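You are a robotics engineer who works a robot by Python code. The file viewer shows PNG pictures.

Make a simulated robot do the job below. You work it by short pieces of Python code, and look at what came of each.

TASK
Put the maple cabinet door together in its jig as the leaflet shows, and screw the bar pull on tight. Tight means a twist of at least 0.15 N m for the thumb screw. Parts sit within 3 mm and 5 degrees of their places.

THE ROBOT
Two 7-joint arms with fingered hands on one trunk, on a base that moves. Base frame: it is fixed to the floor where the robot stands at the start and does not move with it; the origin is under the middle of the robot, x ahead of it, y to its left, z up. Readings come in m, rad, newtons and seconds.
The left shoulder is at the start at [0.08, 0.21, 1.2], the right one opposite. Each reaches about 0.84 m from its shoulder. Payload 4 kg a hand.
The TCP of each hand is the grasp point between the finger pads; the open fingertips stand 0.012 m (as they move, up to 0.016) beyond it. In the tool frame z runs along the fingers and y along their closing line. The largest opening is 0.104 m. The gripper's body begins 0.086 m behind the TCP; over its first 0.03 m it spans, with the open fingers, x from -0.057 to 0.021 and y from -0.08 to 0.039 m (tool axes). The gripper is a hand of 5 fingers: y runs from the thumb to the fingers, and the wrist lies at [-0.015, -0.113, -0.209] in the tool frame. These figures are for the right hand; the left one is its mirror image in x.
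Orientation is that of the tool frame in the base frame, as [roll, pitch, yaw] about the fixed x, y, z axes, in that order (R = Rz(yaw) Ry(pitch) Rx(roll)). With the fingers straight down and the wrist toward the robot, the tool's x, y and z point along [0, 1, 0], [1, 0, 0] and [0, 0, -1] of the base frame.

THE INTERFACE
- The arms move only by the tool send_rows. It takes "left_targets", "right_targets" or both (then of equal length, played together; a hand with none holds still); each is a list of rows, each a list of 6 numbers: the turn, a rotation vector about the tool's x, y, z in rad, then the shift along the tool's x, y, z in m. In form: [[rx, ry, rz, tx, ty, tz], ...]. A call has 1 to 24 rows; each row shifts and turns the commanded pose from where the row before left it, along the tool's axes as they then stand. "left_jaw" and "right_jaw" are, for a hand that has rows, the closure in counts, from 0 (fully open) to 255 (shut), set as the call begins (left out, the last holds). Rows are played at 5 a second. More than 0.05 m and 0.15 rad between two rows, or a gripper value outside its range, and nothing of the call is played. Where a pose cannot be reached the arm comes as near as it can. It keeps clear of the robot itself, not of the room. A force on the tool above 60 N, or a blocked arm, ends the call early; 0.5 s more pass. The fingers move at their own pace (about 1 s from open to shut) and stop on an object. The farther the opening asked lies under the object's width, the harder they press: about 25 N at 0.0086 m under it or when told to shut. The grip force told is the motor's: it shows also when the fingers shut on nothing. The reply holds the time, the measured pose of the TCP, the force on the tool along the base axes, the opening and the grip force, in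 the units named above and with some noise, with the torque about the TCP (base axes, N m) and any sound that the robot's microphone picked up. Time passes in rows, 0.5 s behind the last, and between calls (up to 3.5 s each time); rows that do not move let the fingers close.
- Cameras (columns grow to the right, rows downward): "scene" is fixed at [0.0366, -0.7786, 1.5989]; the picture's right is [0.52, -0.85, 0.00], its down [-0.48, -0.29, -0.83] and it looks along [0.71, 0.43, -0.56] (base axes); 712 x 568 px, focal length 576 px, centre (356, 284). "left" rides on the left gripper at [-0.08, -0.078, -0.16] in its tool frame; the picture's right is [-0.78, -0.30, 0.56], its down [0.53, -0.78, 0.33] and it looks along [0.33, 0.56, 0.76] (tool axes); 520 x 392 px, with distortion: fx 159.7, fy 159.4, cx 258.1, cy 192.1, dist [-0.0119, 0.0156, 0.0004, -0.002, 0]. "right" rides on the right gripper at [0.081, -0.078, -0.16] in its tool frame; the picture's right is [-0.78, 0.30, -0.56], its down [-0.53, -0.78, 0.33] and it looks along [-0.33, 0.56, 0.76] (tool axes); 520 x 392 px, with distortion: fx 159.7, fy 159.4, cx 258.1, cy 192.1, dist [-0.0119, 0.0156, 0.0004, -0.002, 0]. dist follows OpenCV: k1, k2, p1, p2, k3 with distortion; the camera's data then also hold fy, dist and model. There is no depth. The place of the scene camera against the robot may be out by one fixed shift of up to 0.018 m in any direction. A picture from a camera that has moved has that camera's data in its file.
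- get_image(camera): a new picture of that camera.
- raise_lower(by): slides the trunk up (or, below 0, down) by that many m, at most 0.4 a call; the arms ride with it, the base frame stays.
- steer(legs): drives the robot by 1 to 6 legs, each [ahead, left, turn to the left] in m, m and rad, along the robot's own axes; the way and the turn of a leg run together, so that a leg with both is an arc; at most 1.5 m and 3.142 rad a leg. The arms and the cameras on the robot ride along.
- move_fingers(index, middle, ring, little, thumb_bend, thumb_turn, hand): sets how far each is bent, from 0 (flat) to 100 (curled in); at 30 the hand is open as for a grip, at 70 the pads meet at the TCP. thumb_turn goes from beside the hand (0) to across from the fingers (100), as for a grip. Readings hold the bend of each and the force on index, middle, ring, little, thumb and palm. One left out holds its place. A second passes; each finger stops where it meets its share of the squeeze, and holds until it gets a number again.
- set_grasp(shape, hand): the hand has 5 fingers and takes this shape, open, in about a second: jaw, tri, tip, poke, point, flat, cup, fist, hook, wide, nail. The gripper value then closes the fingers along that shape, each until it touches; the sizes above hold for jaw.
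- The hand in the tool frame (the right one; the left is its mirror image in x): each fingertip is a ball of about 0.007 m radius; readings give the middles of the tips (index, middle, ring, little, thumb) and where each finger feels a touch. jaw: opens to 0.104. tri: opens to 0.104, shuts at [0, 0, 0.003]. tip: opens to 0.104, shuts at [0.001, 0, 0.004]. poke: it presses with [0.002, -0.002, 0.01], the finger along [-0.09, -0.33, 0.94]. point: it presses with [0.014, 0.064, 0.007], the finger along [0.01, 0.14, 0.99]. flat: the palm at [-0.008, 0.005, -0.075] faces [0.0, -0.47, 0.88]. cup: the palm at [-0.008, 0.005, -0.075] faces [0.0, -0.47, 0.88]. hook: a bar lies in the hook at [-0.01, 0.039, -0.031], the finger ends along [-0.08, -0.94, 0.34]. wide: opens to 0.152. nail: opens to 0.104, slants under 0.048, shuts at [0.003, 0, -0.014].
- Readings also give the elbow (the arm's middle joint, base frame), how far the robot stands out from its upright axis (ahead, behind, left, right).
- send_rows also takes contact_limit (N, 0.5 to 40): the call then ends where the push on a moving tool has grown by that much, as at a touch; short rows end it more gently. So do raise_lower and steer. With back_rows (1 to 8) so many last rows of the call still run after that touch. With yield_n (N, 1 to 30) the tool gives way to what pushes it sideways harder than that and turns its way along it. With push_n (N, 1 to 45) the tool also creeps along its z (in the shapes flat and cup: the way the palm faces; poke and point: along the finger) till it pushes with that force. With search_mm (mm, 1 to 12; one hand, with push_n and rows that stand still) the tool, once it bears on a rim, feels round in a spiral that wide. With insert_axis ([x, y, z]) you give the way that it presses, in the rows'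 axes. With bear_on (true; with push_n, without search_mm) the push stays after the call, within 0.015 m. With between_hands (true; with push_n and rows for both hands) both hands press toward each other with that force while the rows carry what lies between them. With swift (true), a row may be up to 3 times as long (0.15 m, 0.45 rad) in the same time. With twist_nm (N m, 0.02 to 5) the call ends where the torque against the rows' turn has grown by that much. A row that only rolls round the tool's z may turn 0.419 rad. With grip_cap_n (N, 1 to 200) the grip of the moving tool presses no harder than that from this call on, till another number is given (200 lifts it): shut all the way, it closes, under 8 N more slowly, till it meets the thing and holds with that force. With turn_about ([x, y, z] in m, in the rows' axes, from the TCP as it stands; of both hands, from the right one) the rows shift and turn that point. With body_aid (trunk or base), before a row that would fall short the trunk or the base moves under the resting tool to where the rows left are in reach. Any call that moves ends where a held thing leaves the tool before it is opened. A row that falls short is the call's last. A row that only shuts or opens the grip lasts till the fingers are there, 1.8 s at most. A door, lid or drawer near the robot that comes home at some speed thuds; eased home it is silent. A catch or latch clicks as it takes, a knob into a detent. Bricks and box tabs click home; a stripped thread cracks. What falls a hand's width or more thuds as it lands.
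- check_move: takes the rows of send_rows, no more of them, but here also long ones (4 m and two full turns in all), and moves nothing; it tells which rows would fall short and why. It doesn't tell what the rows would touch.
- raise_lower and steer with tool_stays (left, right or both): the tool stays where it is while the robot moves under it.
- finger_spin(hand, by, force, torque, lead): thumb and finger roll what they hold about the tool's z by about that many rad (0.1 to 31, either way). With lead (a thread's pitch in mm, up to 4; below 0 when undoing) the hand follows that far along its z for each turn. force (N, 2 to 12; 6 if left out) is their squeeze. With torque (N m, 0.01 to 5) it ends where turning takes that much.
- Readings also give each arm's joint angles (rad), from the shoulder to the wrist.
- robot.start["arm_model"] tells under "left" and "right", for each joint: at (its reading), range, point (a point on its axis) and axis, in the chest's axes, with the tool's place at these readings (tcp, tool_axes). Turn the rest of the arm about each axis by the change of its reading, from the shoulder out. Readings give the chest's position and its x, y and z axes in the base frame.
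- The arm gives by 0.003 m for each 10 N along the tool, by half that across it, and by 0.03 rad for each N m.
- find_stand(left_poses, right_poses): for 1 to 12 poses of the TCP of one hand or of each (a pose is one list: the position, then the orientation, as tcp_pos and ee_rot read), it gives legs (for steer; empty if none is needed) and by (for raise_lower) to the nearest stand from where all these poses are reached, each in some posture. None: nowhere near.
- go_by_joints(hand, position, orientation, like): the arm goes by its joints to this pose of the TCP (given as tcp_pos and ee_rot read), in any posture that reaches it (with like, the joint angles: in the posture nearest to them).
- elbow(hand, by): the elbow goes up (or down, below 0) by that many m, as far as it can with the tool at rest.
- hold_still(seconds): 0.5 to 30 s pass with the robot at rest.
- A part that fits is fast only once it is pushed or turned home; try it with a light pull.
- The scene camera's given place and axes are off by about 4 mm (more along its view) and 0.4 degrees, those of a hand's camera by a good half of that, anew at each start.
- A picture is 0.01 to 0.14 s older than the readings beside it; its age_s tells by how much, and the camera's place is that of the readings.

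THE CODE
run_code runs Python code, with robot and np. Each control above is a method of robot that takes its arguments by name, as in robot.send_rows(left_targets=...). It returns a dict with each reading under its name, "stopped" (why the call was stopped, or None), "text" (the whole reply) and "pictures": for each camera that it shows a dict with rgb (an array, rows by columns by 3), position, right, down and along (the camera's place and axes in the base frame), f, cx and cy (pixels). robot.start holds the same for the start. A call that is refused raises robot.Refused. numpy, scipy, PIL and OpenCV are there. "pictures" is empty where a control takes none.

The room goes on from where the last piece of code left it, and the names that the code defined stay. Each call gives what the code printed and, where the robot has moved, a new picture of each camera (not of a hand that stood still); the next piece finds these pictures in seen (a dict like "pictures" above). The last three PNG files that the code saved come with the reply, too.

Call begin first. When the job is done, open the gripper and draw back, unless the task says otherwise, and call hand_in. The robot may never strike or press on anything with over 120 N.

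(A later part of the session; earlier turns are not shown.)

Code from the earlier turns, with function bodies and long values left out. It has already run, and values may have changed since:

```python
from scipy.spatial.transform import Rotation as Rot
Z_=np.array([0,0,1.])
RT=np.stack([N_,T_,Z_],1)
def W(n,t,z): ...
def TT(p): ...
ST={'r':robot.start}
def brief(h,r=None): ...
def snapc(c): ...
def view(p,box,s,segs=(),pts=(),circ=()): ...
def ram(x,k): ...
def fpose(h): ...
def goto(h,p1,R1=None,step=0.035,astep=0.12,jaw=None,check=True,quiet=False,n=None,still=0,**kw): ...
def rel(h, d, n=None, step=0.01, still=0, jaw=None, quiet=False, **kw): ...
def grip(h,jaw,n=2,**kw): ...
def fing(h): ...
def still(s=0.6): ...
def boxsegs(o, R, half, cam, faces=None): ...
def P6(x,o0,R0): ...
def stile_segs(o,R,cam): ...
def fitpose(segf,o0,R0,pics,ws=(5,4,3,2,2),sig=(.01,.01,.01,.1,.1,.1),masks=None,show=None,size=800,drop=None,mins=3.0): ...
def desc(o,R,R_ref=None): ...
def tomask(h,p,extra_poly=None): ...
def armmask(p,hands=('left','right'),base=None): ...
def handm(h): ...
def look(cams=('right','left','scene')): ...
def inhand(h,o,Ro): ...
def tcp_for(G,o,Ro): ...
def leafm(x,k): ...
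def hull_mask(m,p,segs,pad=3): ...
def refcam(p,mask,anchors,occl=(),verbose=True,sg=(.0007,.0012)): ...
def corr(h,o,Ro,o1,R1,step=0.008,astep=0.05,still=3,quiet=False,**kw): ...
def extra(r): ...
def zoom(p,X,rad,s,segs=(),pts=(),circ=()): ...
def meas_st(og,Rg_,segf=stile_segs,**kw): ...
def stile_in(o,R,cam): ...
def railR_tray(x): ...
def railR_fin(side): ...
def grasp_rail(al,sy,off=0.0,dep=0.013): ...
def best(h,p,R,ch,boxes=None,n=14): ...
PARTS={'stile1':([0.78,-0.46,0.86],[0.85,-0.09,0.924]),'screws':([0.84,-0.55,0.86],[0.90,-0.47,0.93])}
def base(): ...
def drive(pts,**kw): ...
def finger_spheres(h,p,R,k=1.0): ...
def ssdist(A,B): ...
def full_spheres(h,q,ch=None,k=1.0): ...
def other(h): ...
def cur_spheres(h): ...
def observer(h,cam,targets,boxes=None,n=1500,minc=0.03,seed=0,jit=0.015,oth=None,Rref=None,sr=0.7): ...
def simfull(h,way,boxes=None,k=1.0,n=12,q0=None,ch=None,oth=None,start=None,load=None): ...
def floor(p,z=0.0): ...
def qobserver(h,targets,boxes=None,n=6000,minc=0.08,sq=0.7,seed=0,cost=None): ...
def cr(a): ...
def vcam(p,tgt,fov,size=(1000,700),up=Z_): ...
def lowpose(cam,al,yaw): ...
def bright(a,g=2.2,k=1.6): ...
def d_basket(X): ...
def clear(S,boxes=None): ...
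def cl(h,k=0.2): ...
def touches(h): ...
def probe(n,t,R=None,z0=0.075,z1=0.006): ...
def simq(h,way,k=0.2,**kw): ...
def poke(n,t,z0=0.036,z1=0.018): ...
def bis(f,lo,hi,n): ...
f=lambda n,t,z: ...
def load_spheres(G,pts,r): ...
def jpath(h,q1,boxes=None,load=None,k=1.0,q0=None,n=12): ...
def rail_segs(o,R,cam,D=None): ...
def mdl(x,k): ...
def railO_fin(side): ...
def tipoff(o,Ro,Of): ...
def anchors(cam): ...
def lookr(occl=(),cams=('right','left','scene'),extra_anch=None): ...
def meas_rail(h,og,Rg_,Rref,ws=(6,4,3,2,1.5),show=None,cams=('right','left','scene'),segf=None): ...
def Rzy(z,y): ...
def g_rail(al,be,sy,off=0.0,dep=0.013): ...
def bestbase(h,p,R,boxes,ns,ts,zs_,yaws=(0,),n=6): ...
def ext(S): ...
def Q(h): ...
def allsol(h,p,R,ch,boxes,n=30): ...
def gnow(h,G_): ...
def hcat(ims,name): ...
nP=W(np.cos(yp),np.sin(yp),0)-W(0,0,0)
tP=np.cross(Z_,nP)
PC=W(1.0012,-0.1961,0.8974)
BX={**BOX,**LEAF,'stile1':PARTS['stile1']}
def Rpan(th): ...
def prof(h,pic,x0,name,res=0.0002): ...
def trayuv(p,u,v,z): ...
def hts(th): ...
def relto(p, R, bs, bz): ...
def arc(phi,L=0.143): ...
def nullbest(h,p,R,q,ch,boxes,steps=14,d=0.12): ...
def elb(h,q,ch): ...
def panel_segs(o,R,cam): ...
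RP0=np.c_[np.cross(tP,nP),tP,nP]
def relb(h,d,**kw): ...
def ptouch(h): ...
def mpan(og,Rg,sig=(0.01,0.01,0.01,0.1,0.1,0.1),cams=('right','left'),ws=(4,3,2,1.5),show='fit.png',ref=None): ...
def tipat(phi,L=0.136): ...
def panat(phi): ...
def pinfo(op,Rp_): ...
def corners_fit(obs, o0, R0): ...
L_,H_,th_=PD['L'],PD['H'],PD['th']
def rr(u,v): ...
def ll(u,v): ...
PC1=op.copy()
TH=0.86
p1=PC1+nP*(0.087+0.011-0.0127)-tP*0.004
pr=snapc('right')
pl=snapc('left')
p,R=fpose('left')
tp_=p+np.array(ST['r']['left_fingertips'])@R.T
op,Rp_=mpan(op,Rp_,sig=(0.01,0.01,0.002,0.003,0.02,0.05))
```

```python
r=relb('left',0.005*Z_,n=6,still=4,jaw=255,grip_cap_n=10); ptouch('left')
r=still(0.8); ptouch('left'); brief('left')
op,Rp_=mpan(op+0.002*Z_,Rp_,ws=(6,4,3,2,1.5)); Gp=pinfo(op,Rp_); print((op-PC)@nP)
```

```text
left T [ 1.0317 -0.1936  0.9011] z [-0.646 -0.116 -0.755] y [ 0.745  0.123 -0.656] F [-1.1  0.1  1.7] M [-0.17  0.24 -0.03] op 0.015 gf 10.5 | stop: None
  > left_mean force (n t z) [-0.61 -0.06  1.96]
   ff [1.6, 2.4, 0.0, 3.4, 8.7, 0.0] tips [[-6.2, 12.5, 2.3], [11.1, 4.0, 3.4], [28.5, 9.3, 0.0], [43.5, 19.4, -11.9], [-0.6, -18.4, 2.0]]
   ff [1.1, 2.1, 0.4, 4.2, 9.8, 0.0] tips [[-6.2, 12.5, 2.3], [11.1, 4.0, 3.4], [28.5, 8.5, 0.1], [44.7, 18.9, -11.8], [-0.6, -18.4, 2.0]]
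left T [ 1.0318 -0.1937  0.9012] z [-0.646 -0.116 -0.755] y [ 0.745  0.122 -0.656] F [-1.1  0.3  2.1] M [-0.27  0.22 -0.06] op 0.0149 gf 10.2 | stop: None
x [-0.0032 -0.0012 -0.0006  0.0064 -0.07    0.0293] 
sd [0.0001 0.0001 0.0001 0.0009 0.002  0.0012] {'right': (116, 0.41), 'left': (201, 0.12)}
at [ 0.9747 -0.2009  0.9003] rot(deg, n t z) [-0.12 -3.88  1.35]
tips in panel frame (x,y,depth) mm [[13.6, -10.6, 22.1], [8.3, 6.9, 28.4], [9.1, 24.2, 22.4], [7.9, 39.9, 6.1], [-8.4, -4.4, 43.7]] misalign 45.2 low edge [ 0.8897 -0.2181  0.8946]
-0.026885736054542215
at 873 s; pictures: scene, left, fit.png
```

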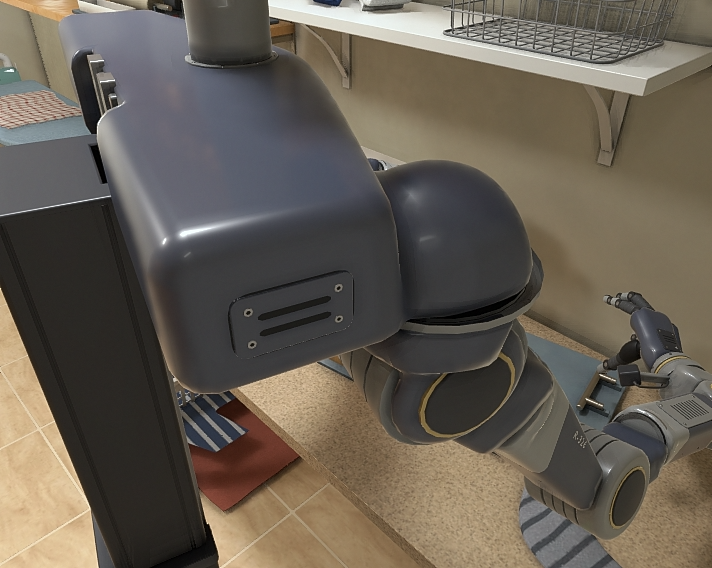

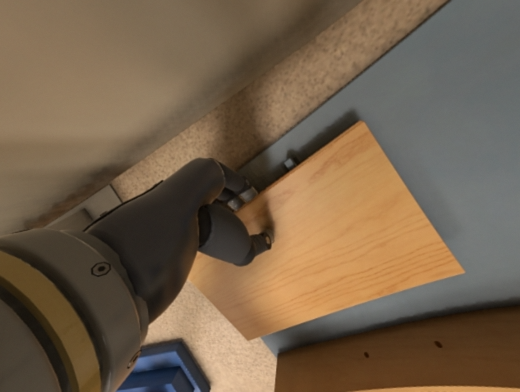

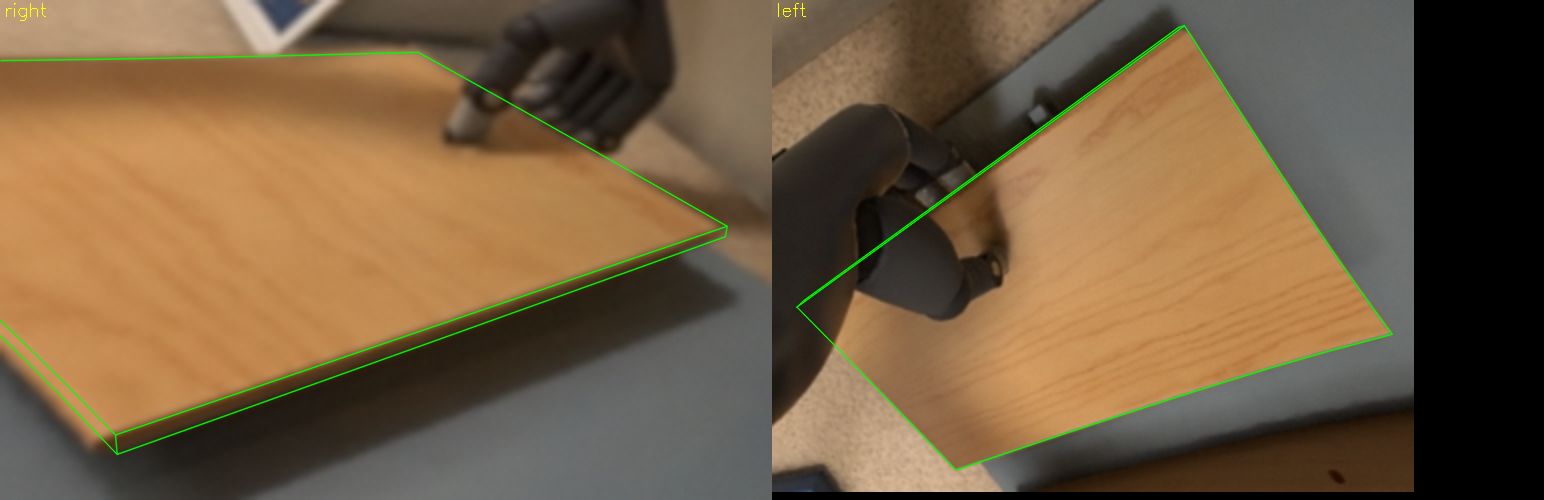

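```python
def pan_guess(phi):
    p,R=fpose('left'); Rr=Rot.from_rotvec(-tP*phi).as_matrix()
    R_=Rr@Rot.from_rotvec(Z_*yawp).as_matrix()@RP0
    return p-R_@loc_tcp,R_
yawp=0.02; loc_tcp=-Gp[0]@Gp[1]
for d,phi in (((-0.002,0.02),0.27),((-0.007,0.02),0.47)):
    r=relb('left',d[0]*nP+d[1]*Z_,step=0.004,still=3); ptouch('left')
    op,Rp_=mpan(*pan_guess(phi),ws=(9,7,5,3,2,1.5)); Gp=pinfo(op,Rp_); loc_tcp=-Gp[0]@Gp[1]
```

```text
left T [ 1.031  -0.1929  0.9214] z [-0.644 -0.115 -0.757] y [ 0.747  0.124 -0.654] F [-1.2  0.3  0.6] M [-0.18  0.14 -0.08] op 0.0071 gf 9.8 | stop: None
  > left_mean force (n t z) [-0.27  0.37  0.54]
   ff [0.8, 5.8, 1.1, 1.7, 10.4, 0.0] tips [[-5.7, 8.4, 1.4], [10.4, 3.5, 4.1], [27.6, 7.9, -0.3], [44.1, 15.9, -12.1], [0.4, -14.2, 3.6]]
x [-0.0022 -0.0008 -0.0021 -0.0089  0.0238 -0.0009] 
sd [0.0001 0.0001 0.0001 0.001  0.0017 0.0012] {'right': (126, 0.26), 'left': (154, 0.16)}
at [ 0.972  -0.1999  0.9068] rot(deg, n t z) [  2.05 -13.89   1.12]
tips in panel frame (x,y,depth) mm [[7.9, -9.7, 22.8], [5.5, 6.6, 27.4], [6.6, 23.6, 20.9], [6.4, 39.7, 6.2], [-9.3, -3.1, 37.4]] misalign 35.1 low edge [ 0.8892 -0.2164  0.8857]
left T [ 1.0229 -0.1944  0.9416] z [-0.642 -0.114 -0.758] y [ 0.748  0.125 -0.652] F [-0.9  0.1 -1. ] M [-0.11  0.01 -0.07] op 0.0034 gf 9.9 | stop: None
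  > left_mean force (n t z) [-1.17 -0.67 -1.06]
   ff [0.9, 7.8, 0.0, 0.2, 8.5, 0.0] tips [[-5.4, 4.6, 2.0], [13.0, 2.0, 4.5], [26.7, 6.5, -1.1], [42.5, 10.7, -12.6], [0.5, -14.0, 2.7]]
x [-0.0017 -0.0001  0.0024  0.0141  0.0027  0.0205] 
sd [0.0001 0.0001 0.0001 0.0013 0.0014 0.0014] {'right': (118, 0.17), 'left': (154, 0.21)}
at [ 0.9681 -0.2018  0.9163] rot(deg, n t z) [  5.51 -26.37   2.08]
tips in panel frame (x,y,depth) mm [[7.9, -10.4, 26.3], [7.0, 8.2, 29.0], [9.4, 21.6, 21.6], [9.4, 36.9, 8.8], [-8.8, -3.7, 33.8]] misalign 22.3 low edge [ 0.8923 -0.218   0.8769]
at 877 s; pictures: scene, left, fit.png
```

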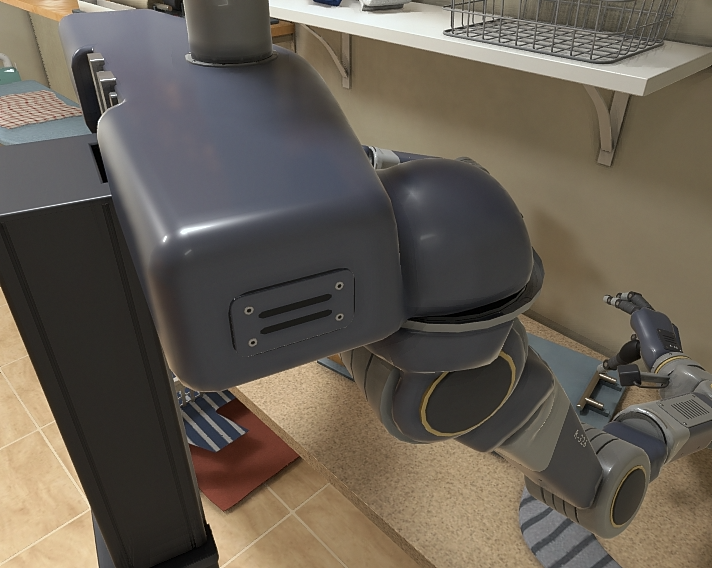

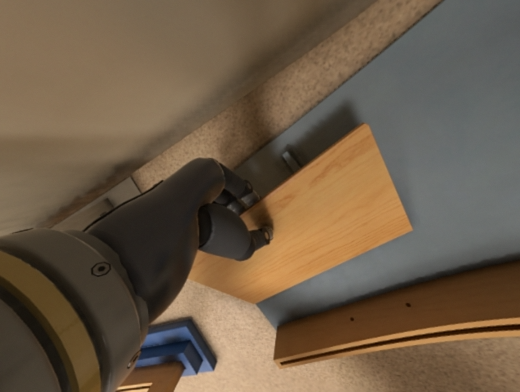

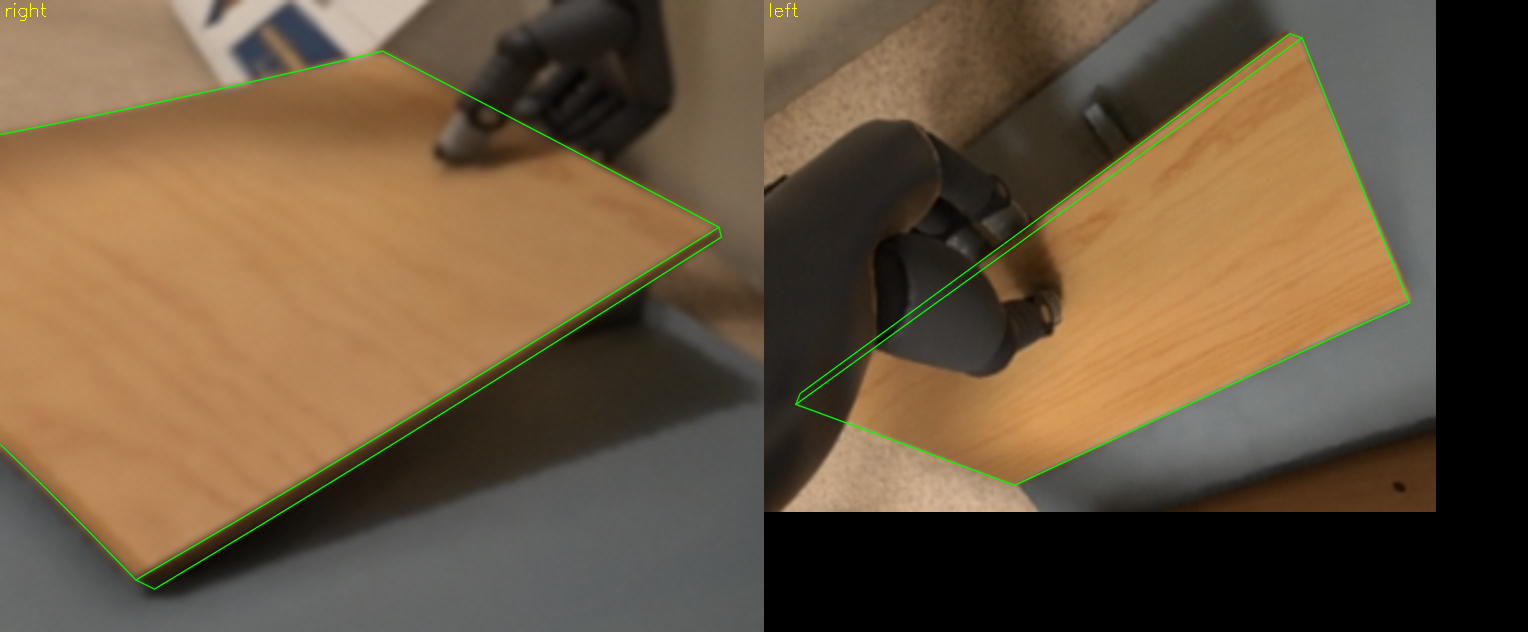

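```python
yawp=0.035
for d,phi,kw in (((-0.013,0.022),0.65,{'grip_cap_n':17}),((-0.018,0.021),0.83,{})):
    r=relb('left',d[0]*nP+d[1]*Z_,step=0.004,still=3,**kw); ptouch('left')
    op,Rp_=mpan(*pan_guess(phi),ws=(9,7,5,3,2,1.5)); Gp=pinfo(op,Rp_); loc_tcp=-Gp[0]@Gp[1]
print(Q('left'))
```

```text
left T [ 1.0098 -0.1979  0.9634] z [-0.641 -0.114 -0.759] y [ 0.748  0.125 -0.652] F [-0.4 -0.  -0.9] M [-0.06 -0.04 -0.03] op 0.0006 gf 16.6 | stop: None
  > left_mean force (n t z) [-0.23  0.35 -1.07]
   ff [3.8, 11.3, 0.1, 0.0, 14.4, 0.1] tips [[-4.8, 5.4, 1.9], [12.6, 0.1, 4.1], [26.7, 6.5, -1.1], [42.5, 10.7, -12.6], [-0.3, -11.3, 3.4]]
x [ 0.0003 -0.0032 -0.0009  0.0251 -0.0381  0.1126] 
sd [0.0002 0.0002 0.0002 0.002  0.002  0.0017] {'right': (90, 0.11), 'left': (107, 0.62)}
at [ 0.9607 -0.2069  0.9277] rot(deg, n t z) [  9.31 -38.63   7.82]
tips in panel frame (x,y,depth) mm [[10.1, -12.0, 27.2], [6.9, 6.0, 28.2], [13.6, 18.7, 20.5], [17.2, 32.8, 6.8], [-5.6, -5.6, 30.8]] misalign 9.3 low edge [ 0.8972 -0.228   0.8722]
left T [ 0.9922 -0.2012  0.9839] z [-0.639 -0.114 -0.761] y [ 0.75   0.127 -0.649] F [-1.1 -0.3 -1.3] M [-0.03 -0.05 -0.05] op 0.0014 gf 17.5 | stop: None
  > left_mean force (n t z) [-0.09 -0.17 -1.24]
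   ff [3.7, 11.9, 0.0, 0.0, 14.6, 0.0] tips [[-4.8, 5.4, 1.9], [12.6, 0.1, 4.1], [26.7, 6.5, -1.1], [42.5, 10.7, -12.6], [-0.3, -11.3, 3.4]]
x [ 0.0049  0.0039  0.0007 -0.0063 -0.007   0.0134] 
sd [0.0002 0.0003 0.0003 0.0028 0.0024 0.0022] {'right': (54, 0.48), 'left': (57, 0.66)}
at [ 0.952  -0.1996  0.9426] rot(deg, n t z) [  7.46 -47.31   2.79]
tips in panel frame (x,y,depth) mm [[7.0, -15.3, 32.1], [2.0, 2.3, 33.5], [8.4, 16.0, 27.5], [12.5, 31.2, 15.1], [-9.6, -10.5, 33.8]] misalign 1.6 low edge [ 0.8954 -0.2141  0.8781]
[ 0.902  1.157 -1.529  1.183  1.215 -1.494  0.763]
at 882 s; pictures: scene, left, fit.png
```

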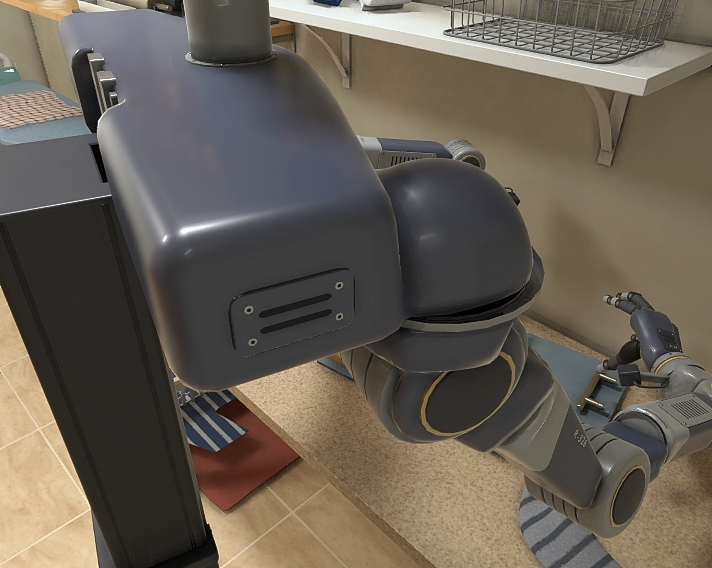

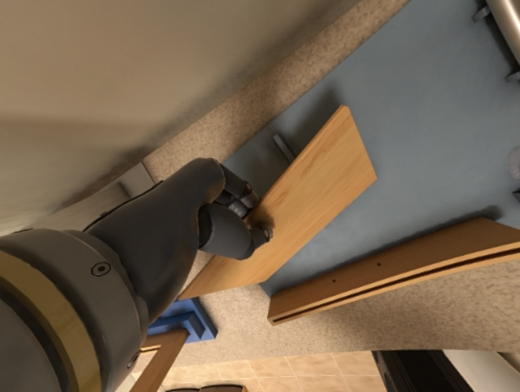

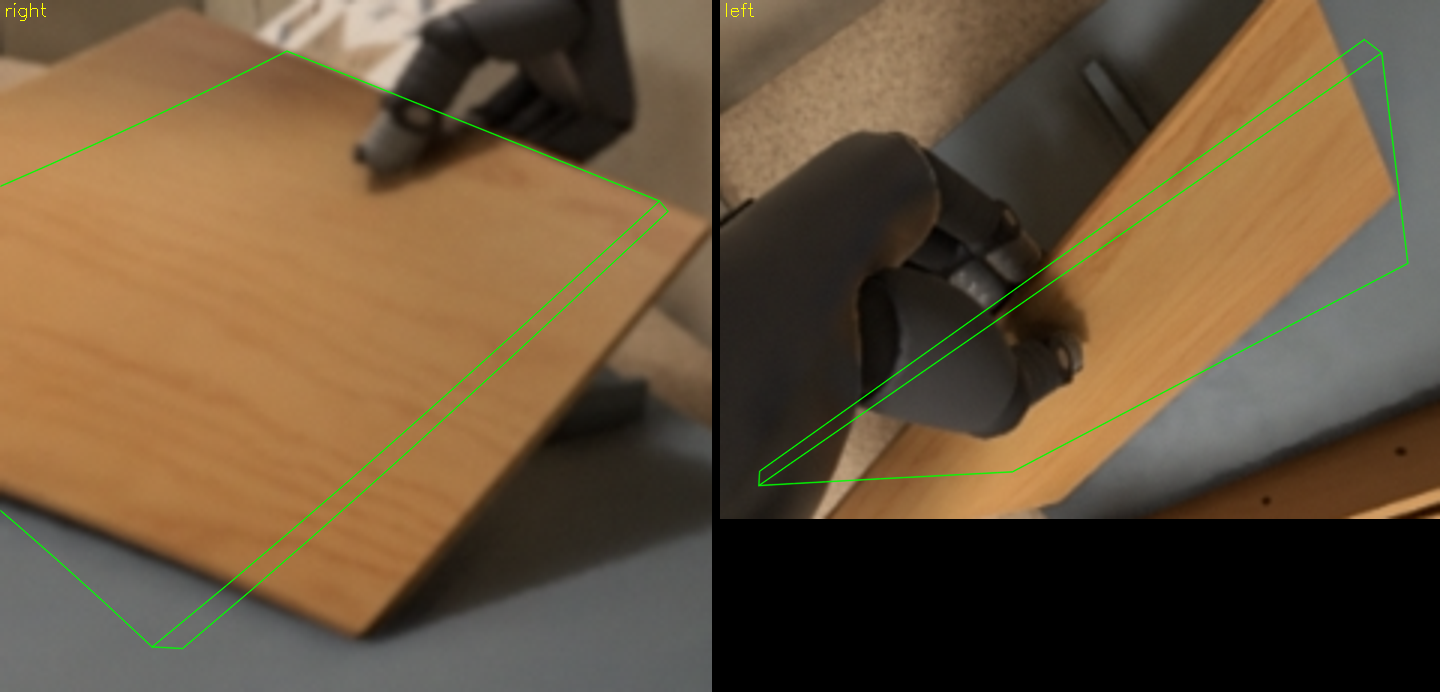

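```python
pics,masks=look(('right','left'))
a=view(pics['right'],(0,60,200,280),4); b=view(pics['left'],(160,90,400,320),4)
hcat([bright(a,1.5,1.2),b],'a.png')
```

```text
at 882 s; pictures: a.png
```

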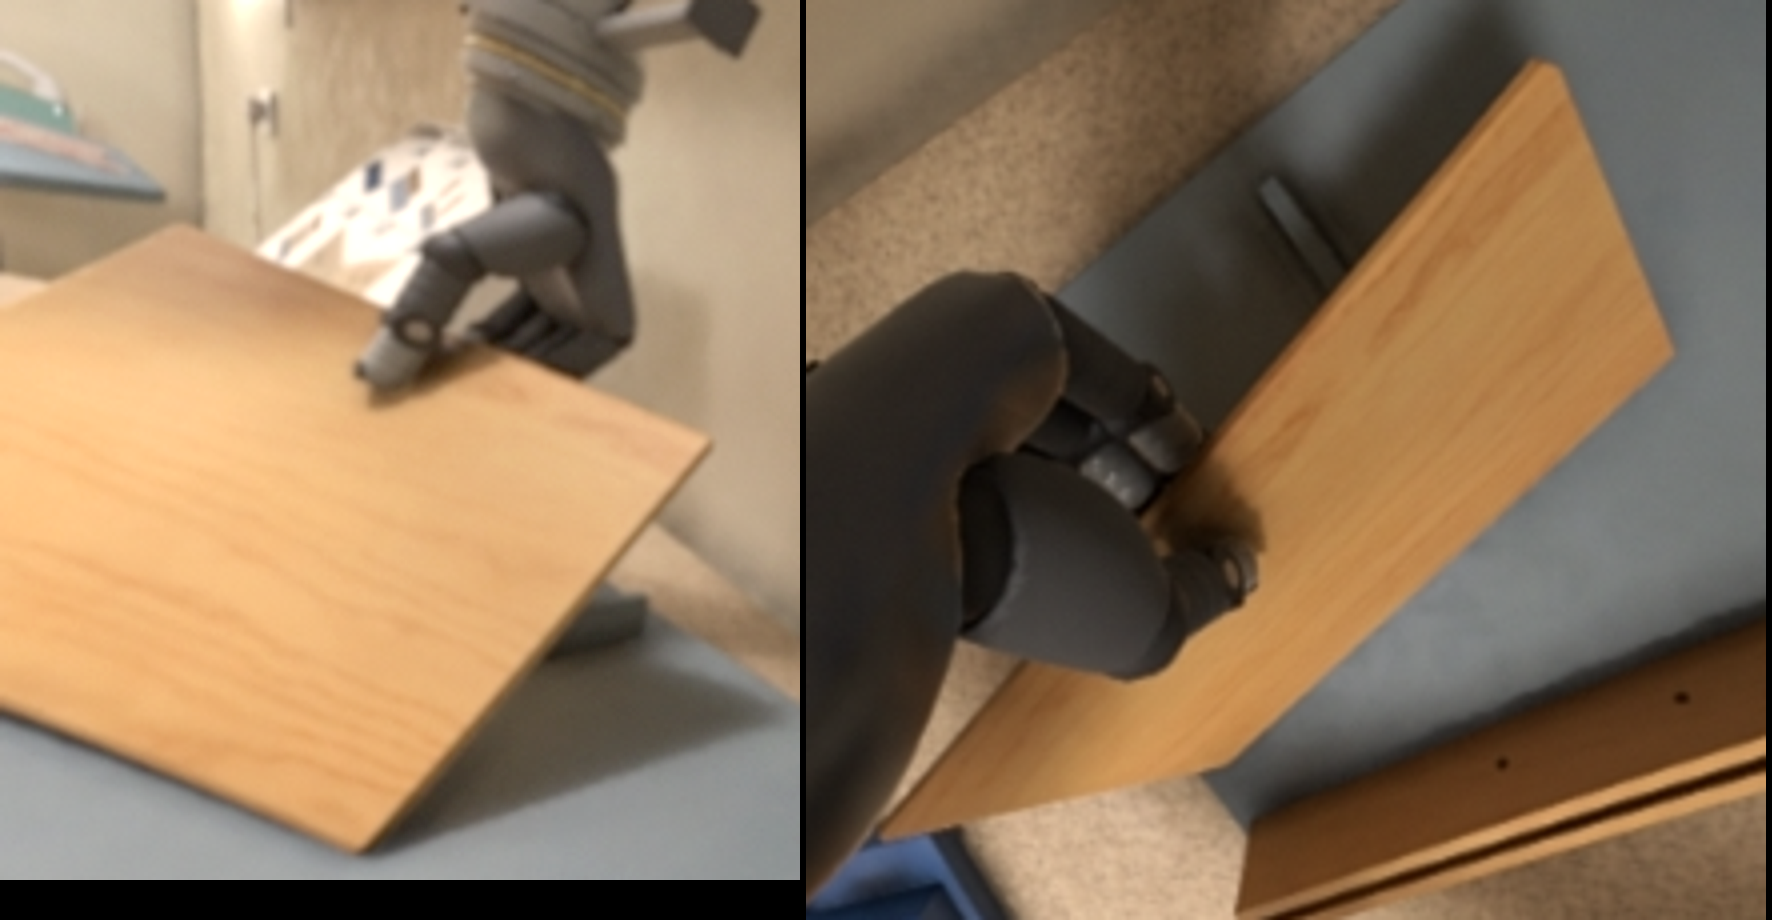

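```python
def rr(u,v): return (u/4-0.5,60+v/4-0.5)
def ll(u,v): return (160+(u-806)/4-0.5,90+v/4-0.5)
obs=[(pics['left'],ll(1558,70),(-th_,-L_,H_)),(pics['left'],ll(1673,353),(-th_,-L_,-H_)),(pics['left'],ll(1228,764),(-th_,L_,-H_)),(pics['left'],ll(884,838),(-th_,L_,H_)),
     (pics['right'],rr(708,438),(-th_,-L_,H_)),(pics['right'],rr(360,850),(-th_,-L_,-H_)),(pics['right'],rr(180,226),(-th_,L_,H_))]
o1,R1=corners_fit(obs,op,Rp_); desc(o1,R1,RP0)
op,Rp_=fitpose(panel_segs,o1,R1,pics,ws=(3,2,1.5),masks=masks,show='fit.png'); desc(op,Rp_,RP0)
Gp=pinfo(op,Rp_); print(Gp)
print([np.round(TT(op+Rp_@np.array([0,sy*L_,sz*H_])),4) for sy in (-1,1) for sz in (-1,1)])
```

```text
res [-0.5 -1.1  0.2  0.3 -0.3 -1.5 -0.4  0.2 -0.1 -0.5 -0.8  0.7 -0.8 -0.2]
at [ 0.9524 -0.2097  0.9422] rot(deg, n t z) [ 16.1  -46.8   12.99]
x [-0.0007 -0.0009  0.0006  0.0034  0.001   0.0058] 
sd [0.0001 0.0001 0.0002 0.0017 0.0015 0.0012] {'right': (112, 0.46), 'left': (144, 0.22)}
at [ 0.9518 -0.2106  0.9428] rot(deg, n t z) [ 16.42 -46.73  13.21]
tips in panel frame (x,y,depth) mm [[8.6, -12.1, 31.3], [7.3, 6.2, 30.9], [16.6, 17.6, 23.8], [23.9, 30.3, 10.2], [-6.6, -3.9, 32.0]] misalign -0.6 low edge [ 0.8996 -0.2327  0.8768]
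(array([-0.0031, -0.0051,  0.0585]), array([[ 0.2196,  0.9647,  0.1452],
       [ 0.9754, -0.2204, -0.0107],
       [ 0.0217,  0.1439, -0.9893]]))
[array([ 0.9574, -0.3569,  0.8727]), array([ 1.0617, -0.3127,  1.0047]), array([ 0.8418, -0.1086,  0.8808]), array([ 0.9462, -0.0644,  1.0129])]
at 882 s; pictures: fit.png
```

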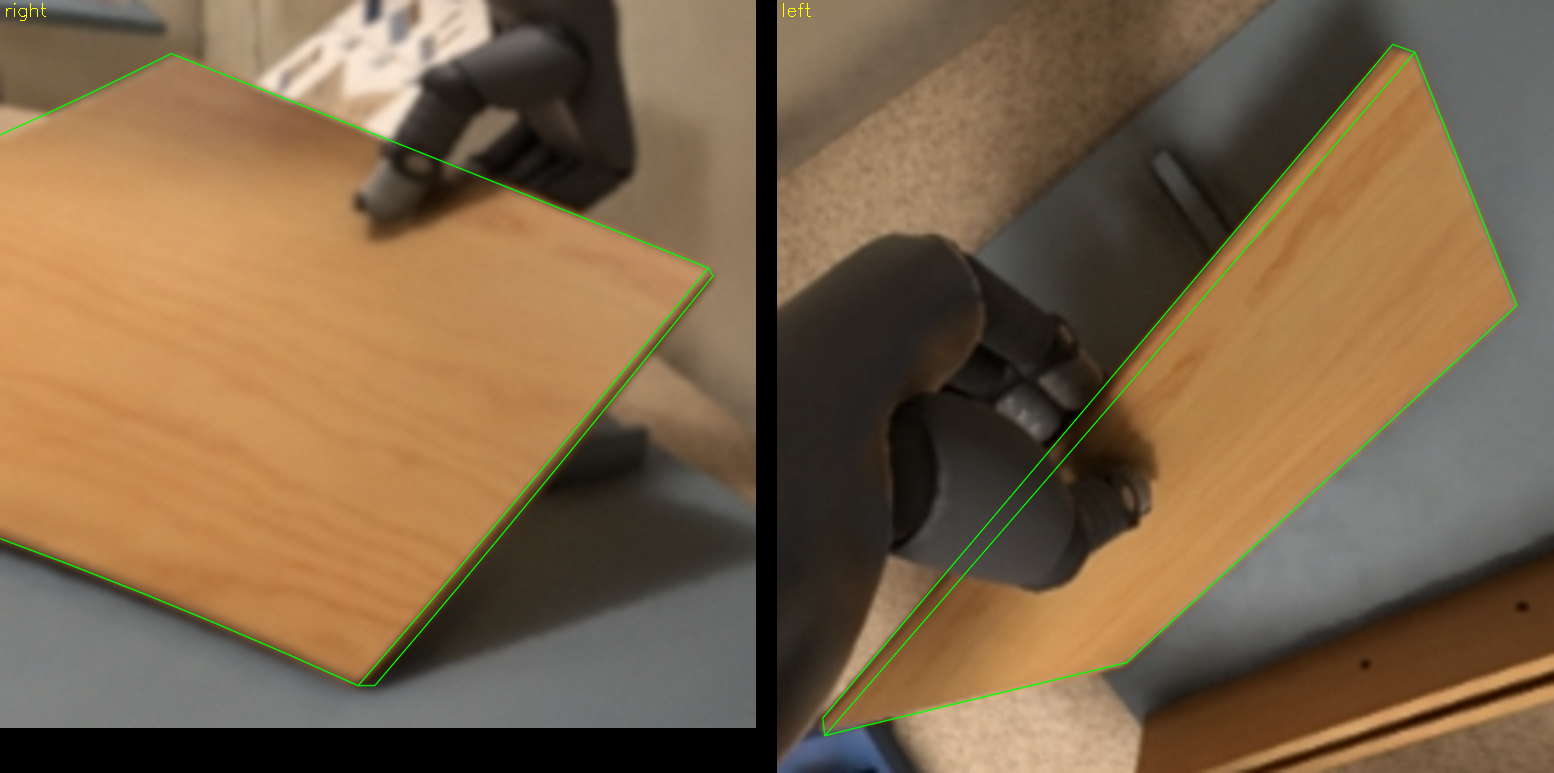

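```python
RPv=np.c_[np.cross(tP,Z_),tP,Z_]
b0=op-H_*Rp_[:,2]; b1=PC-0.108*nP-0.004*tP; b1[2]=0.8765
def pan_way(b0,R0,b1,R1,G_,n,lift=0.003):
    w=Rot.from_matrix(R1@R0.T).as_rotvec(); way=[]
    for f in np.linspace(0,1,n+1)[1:]:
        R_=Rot.from_rotvec(f*w).as_matrix()@R0; b_=b0+f*(b1-b0)+Z_*(lift if f<1 else 0)
        way.append(tcp_for(G_,b_+H_*R_[:,2],R_))
    return way
way=pan_way(b0,Rp_,b1,RPv,Gp,5)
q,o_=simfull('left',way,{k:v for k,v in BX.items() if k!='table'},k=0.1,n=3)
print(TT(way[-1][0]),(RT.T@way[-1][1]).T)
```

```text
sim [ 0.98  1.17 -1.58  1.42  1.1  -1.47  0.88] clear (0.041, 'brR') other 0.199 err 0.0000 jm 0.52
  sim [ 1.05  1.17 -1.64  1.64  0.96 -1.44  1.  ] clear (0.035, 'brR') other 0.212 err 0.0000 jm 0.55
  sim [ 1.11  1.17 -1.72  1.84  0.79 -1.44  1.11] clear (0.049, 'brR') other 0.228 err 0.0000 jm 0.57
  sim [ 1.15  1.16 -1.83  2.    0.58 -1.45  1.22] clear (0.088, 'brR') other 0.233 err 0.0000 jm 0.56
  sim [ 1.18  1.13 -1.99  2.13  0.33 -1.47  1.33] clear (0.095, 'stile1') other 0.230 err 0.0000 jm 0.43
[ 0.901  -0.2246  1.0218] [[ 0.0476  0.9883  0.1452]
 [ 0.9989 -0.0465 -0.0107]
 [-0.0038  0.1455 -0.9893]]
at 882 s; pictures: none, as the robot has not moved
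```

```python
for i,(p1,R1) in enumerate(way):
    r=goto('left',p1,R1,step=0.008,astep=0.04,quiet=(i<4),contact_limit=6)
    if r is None or r['stopped']: print('stop',i); break
r=still(0.8); ptouch('left'); brief('left')
op,Rp_=mpan(*gnow('left',Gp),ws=(9,7,5,3,2,1.5),ref=RPv); Gp2=pinfo(op,Rp_); print(Gp2)
print([np.round(TT(op+Rp_@np.array([0,sy*L_,sz*H_])),4) for sy in (-1,1) for sz in (-1,1)])
```

```text
left T [ 0.9014 -0.2246  1.0206] z [-0.001  0.144 -0.99 ] y [ 0.999 -0.047 -0.008] F [-0.2 -0.5 -2.2] M [-0.   -0.03  0.02] op 0.0001 gf 17.0 | stop: None
   ff [4.8, 11.6, 0.0, 0.0, 16.5, 0.0] tips [[-5.4, 5.8, 3.3], [11.9, -0.1, 2.8], [27.4, 5.1, -1.4], [42.5, 10.7, -12.6], [-0.3, -11.3, 3.4]]
left T [ 0.9016 -0.2246  1.0206] z [-0.004  0.144 -0.99 ] y [ 0.999 -0.046 -0.01 ] F [-0.2 -0.7 -1.9] M [-0.03 -0.01 -0.04] op 0.0001 gf 16.8 | stop: None
x [-0.0035  0.0064  0.009   0.0343 -0.023   0.0543] 
sd [0.0001 0.0002 0.0004 0.003  0.0015 0.001 ] {'right': (31, 0.71), 'left': (118, 0.42)}
at [ 0.8932 -0.2127  0.9714] rot(deg, n t z) [ 1.87 -1.33  3.12]
tips in panel frame (x,y,depth) mm [[11.5, -18.7, 41.6], [10.6, -0.7, 39.0], [19.9, 12.2, 33.3], [29.4, 23.9, 20.7], [-3.5, -9.2, 40.6]] misalign -1.8 low edge [ 0.8951 -0.2098  0.8845]
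(array([ 0.0044, -0.009 ,  0.0506]), array([[ 0.2753,  0.9551,  0.1095],
       [ 0.9613, -0.2736, -0.0312],
       [ 0.0002,  0.1139, -0.9935]]))
[array([ 0.9264, -0.3431,  0.8808]), array([ 0.9226, -0.3489,  1.0546]), array([ 0.8638, -0.0765,  0.8882]), array([ 0.8599, -0.0823,  1.0621])]
at 889 s; pictures: scene, left, fit.png
```

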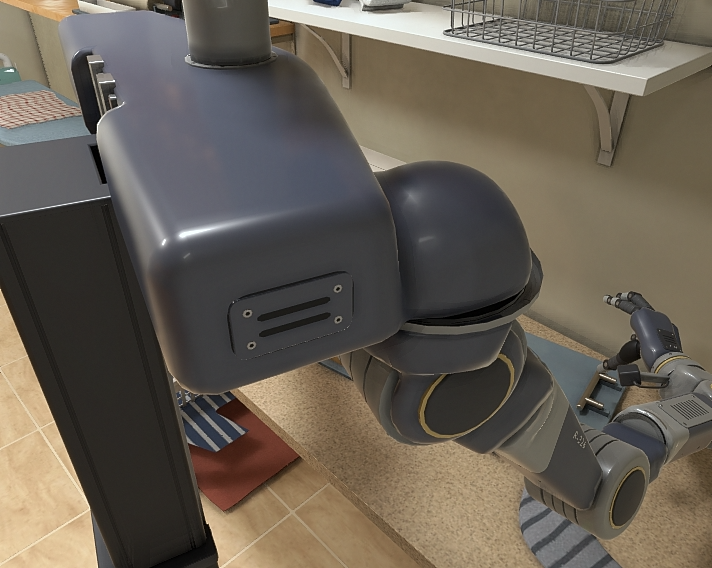

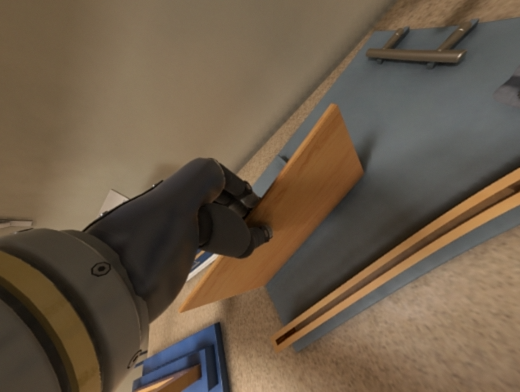

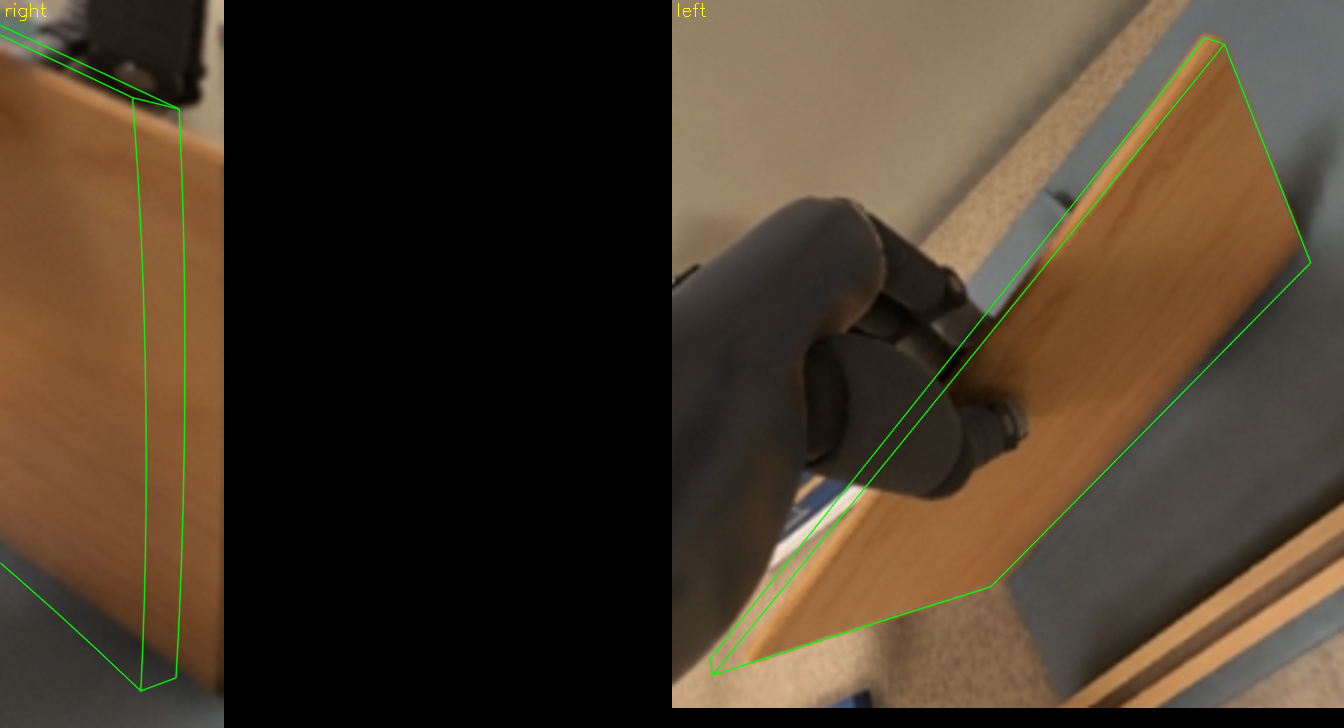

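```python
p,R=fpose('right'); c=p+R@np.array([0.081,-0.078,-0.16])
Rz=Rot.from_rotvec([0,0,0.4]).as_matrix()
p1=c+Rz@(p-c)+W(-0.07,-0.01,0.03)-W(0,0,0); R1=Rz@R
q,o_=simfull('right',[(p1,R1)],{**BX,**PARTS,'pan':([0.84,-0.35,0.86],[0.95,-0.08,1.06])},k=1.0)
if o_[0,0]>0.03 and o_[0,2]<0.002: goto('right',p1,R1,still=2)
pics,masks=look(('right','left'))
obs=[(pics['left'],(336,106),(-th_,-L_,H_)),(pics['left'],(363,172),(-th_,-L_,-H_)),(pics['left'],(265,286),(-th_,L_,-H_)),(pics['left'],(181,312),(-th_,L_,H_))]
o1,R1=corners_fit(obs,op,Rp_); desc(o1,R1,RPv)
op,Rp_=fitpose(panel_segs,o1,R1,pics,ws=(6,4,3,2,1.5),masks=masks,show='fit.png'); desc(op,Rp_,RPv)
Gp=pinfo(op,Rp_); print(Gp)
print([np.round(TT(op+Rp_@np.array([0,sy*L_,sz*H_])),4) for sy in (-1,1) for sz in (-1,1)])
```

```text
sim [ 0.19  0.63 -0.51  0.82  1.8  -1.37 -1.39] clear (0.048, 'pull') other 0.155 err 0.0002 jm 0.45
right T [ 0.9431 -0.4512  1.0302] z [ 0.032  0.76  -0.649] y [0.453 0.568 0.688] F [-0.4  0.4 -0.4] M [-0.01 -0.02  0.  ] op 0.102 gf 0.1 | stop: None
  > left_mean force (n t z) [-0.24  0.02 -2.17]
res [-0.2 -0.8 -0.4  2.   0.9 -1.4  0.   0.4]
at [ 0.9001 -0.2175  0.9589] rot(deg, n t z) [ 2.08 -1.88  6.25]
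x [-0.0005 -0.0014  0.0018 -0.0083 -0.0003 -0.0158] 
sd [0.0001 0.0002 0.0003 0.0025 0.0016 0.0012] {'right': (98, 0.62), 'left': (158, 0.16)}
at [ 0.8996 -0.2189  0.9607] rot(deg, n t z) [ 1.59 -1.89  5.36]
tips in panel frame (x,y,depth) mm [[6.9, -11.6, 31.0], [6.4, 5.7, 29.9], [16.6, 19.0, 22.6], [26.7, 30.1, 10.0], [-7.7, -1.5, 29.9]] misalign -2.3 low edge [ 0.9024 -0.2164  0.8738]
(array([-0.003 , -0.0021,  0.0603]), array([[ 0.3134,  0.9429,  0.1129],
       [ 0.9496, -0.3108, -0.0407],
       [-0.0033,  0.12  , -0.9928]]))
[array([ 0.9388, -0.3484,  0.871 ]), array([ 0.9333, -0.3535,  1.0449]), array([ 0.8659, -0.0843,  0.8765]), array([ 0.8604, -0.0894,  1.0503])]
at 891 s; pictures: scene, right, fit.png
```

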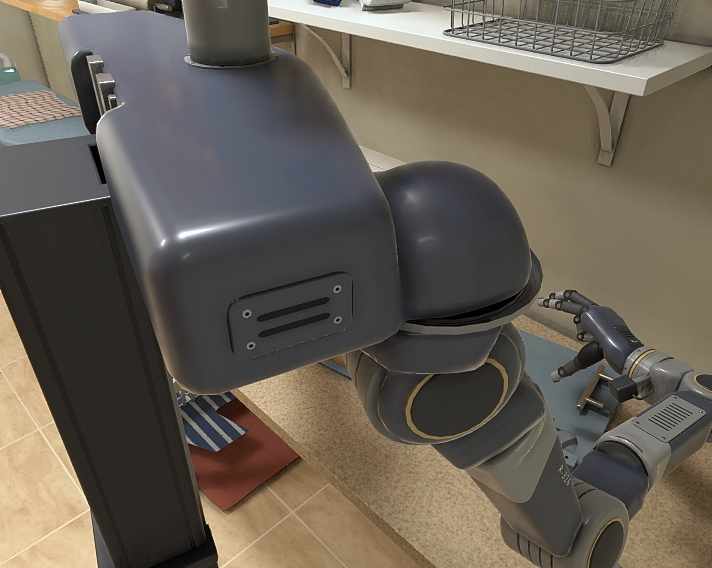

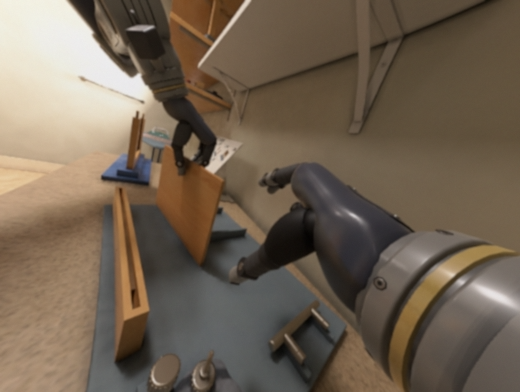

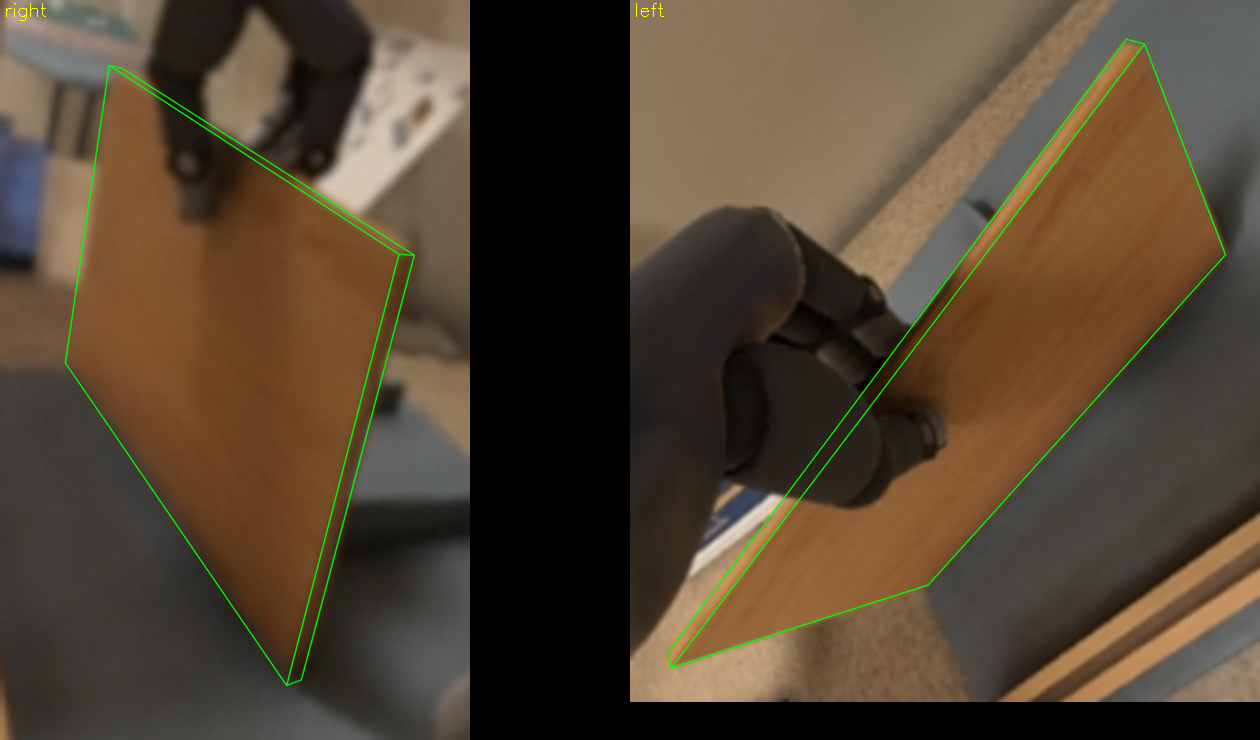

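```python
r=relb('left',-0.008*Z_,step=0.001,still=1,contact_limit=2.2)
r=still(0.6); brief('left')
grip('left',200,n=6); ptouch('left'); r=still(0.8)
op,Rp_=mpan(op-0.002*Z_,Rp_,ws=(9,7,5,3,2,1.5),ref=RPv); Gp=pinfo(op,Rp_)
print([np.round(TT(op+Rp_@np.array([0,sy*L_,sz*H_])),4) for sy in (-1,1) for sz in (-1,1)])
```

```text
left T [ 0.9027 -0.2255  1.0165] z [-0.004  0.144 -0.99 ] y [ 0.999 -0.046 -0.01 ] F [ 0.2 -0.  -0.6] M [-0.02 -0.01  0.  ] op 0.0003 gf 16.9 | stop: stopped in row 7 (left hand): the force on the tool changed by as much as was asked; the commanded pose now lies on the row's line, as far along as the tool got
  > stopped in row 7 (left hand): the force on the tool changed by as much as was asked; the commanded pose now lies on the row's line, as far along as the tool got
left T [ 0.9025 -0.2256  1.0165] z [-0.004  0.142 -0.99 ] y [ 0.999 -0.046 -0.01 ] F [-0.4 -0.  -0.9] M [-0.03 -0.01 -0.01] op 0.0002 gf 17.3 | stop: None
left T [ 0.9025 -0.2256  1.0168] z [-0.004  0.144 -0.99 ] y [ 0.999 -0.046 -0.01 ] F [0.7 0.9 0.1] M [0.01 0.01 0.01] op 0.0231 gf 0.0 | stop: None
  fingers [0.0, 0.0, 0.0, 0.1, 0.1, 0.0] bend [61.0, 62.0, 61.0, 62.0, 62.0, 100.0] tips [[-5.9, 17.5, 3.3], [11.2, 18.5, 2.8], [26.8, 19.5, 0.8], [41.7, 20.6, -13.2], [-0.2, -20.0, 2.3]]
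   ff [0.0, 0.0, 0.0, 0.1, 0.1, 0.0] tips [[-5.9, 17.5, 3.3], [11.2, 18.5, 2.8], [26.8, 19.5, 0.8], [41.7, 20.6, -13.2], [-0.2, -20.0, 2.3]]
x [-0.0021 -0.0013 -0.0028 -0.0146 -0.0356 -0.0009] 
sd [0.0001 0.0002 0.0003 0.0021 0.0015 0.0012] {'right': (102, 0.49), 'left': (173, 0.17)}
at [ 0.8975 -0.2202  0.9559] rot(deg, n t z) [ 0.66 -3.89  5.35]
tips in panel frame (x,y,depth) mm [[22.4, -16.5, 32.1], [28.8, -0.8, 29.5], [34.7, 13.3, 25.7], [41.0, 24.9, 10.0], [-11.3, 0.3, 27.5]] misalign -4.4 low edge [ 0.9034 -0.219   0.8691]
[array([ 0.9398, -0.351 ,  0.8696]), array([ 0.9281, -0.3536,  1.0432]), array([ 0.867 , -0.0869,  0.8686]), array([ 0.8553, -0.0894,  1.0421])]
at 897 s; pictures: scene, left, fit.png
```

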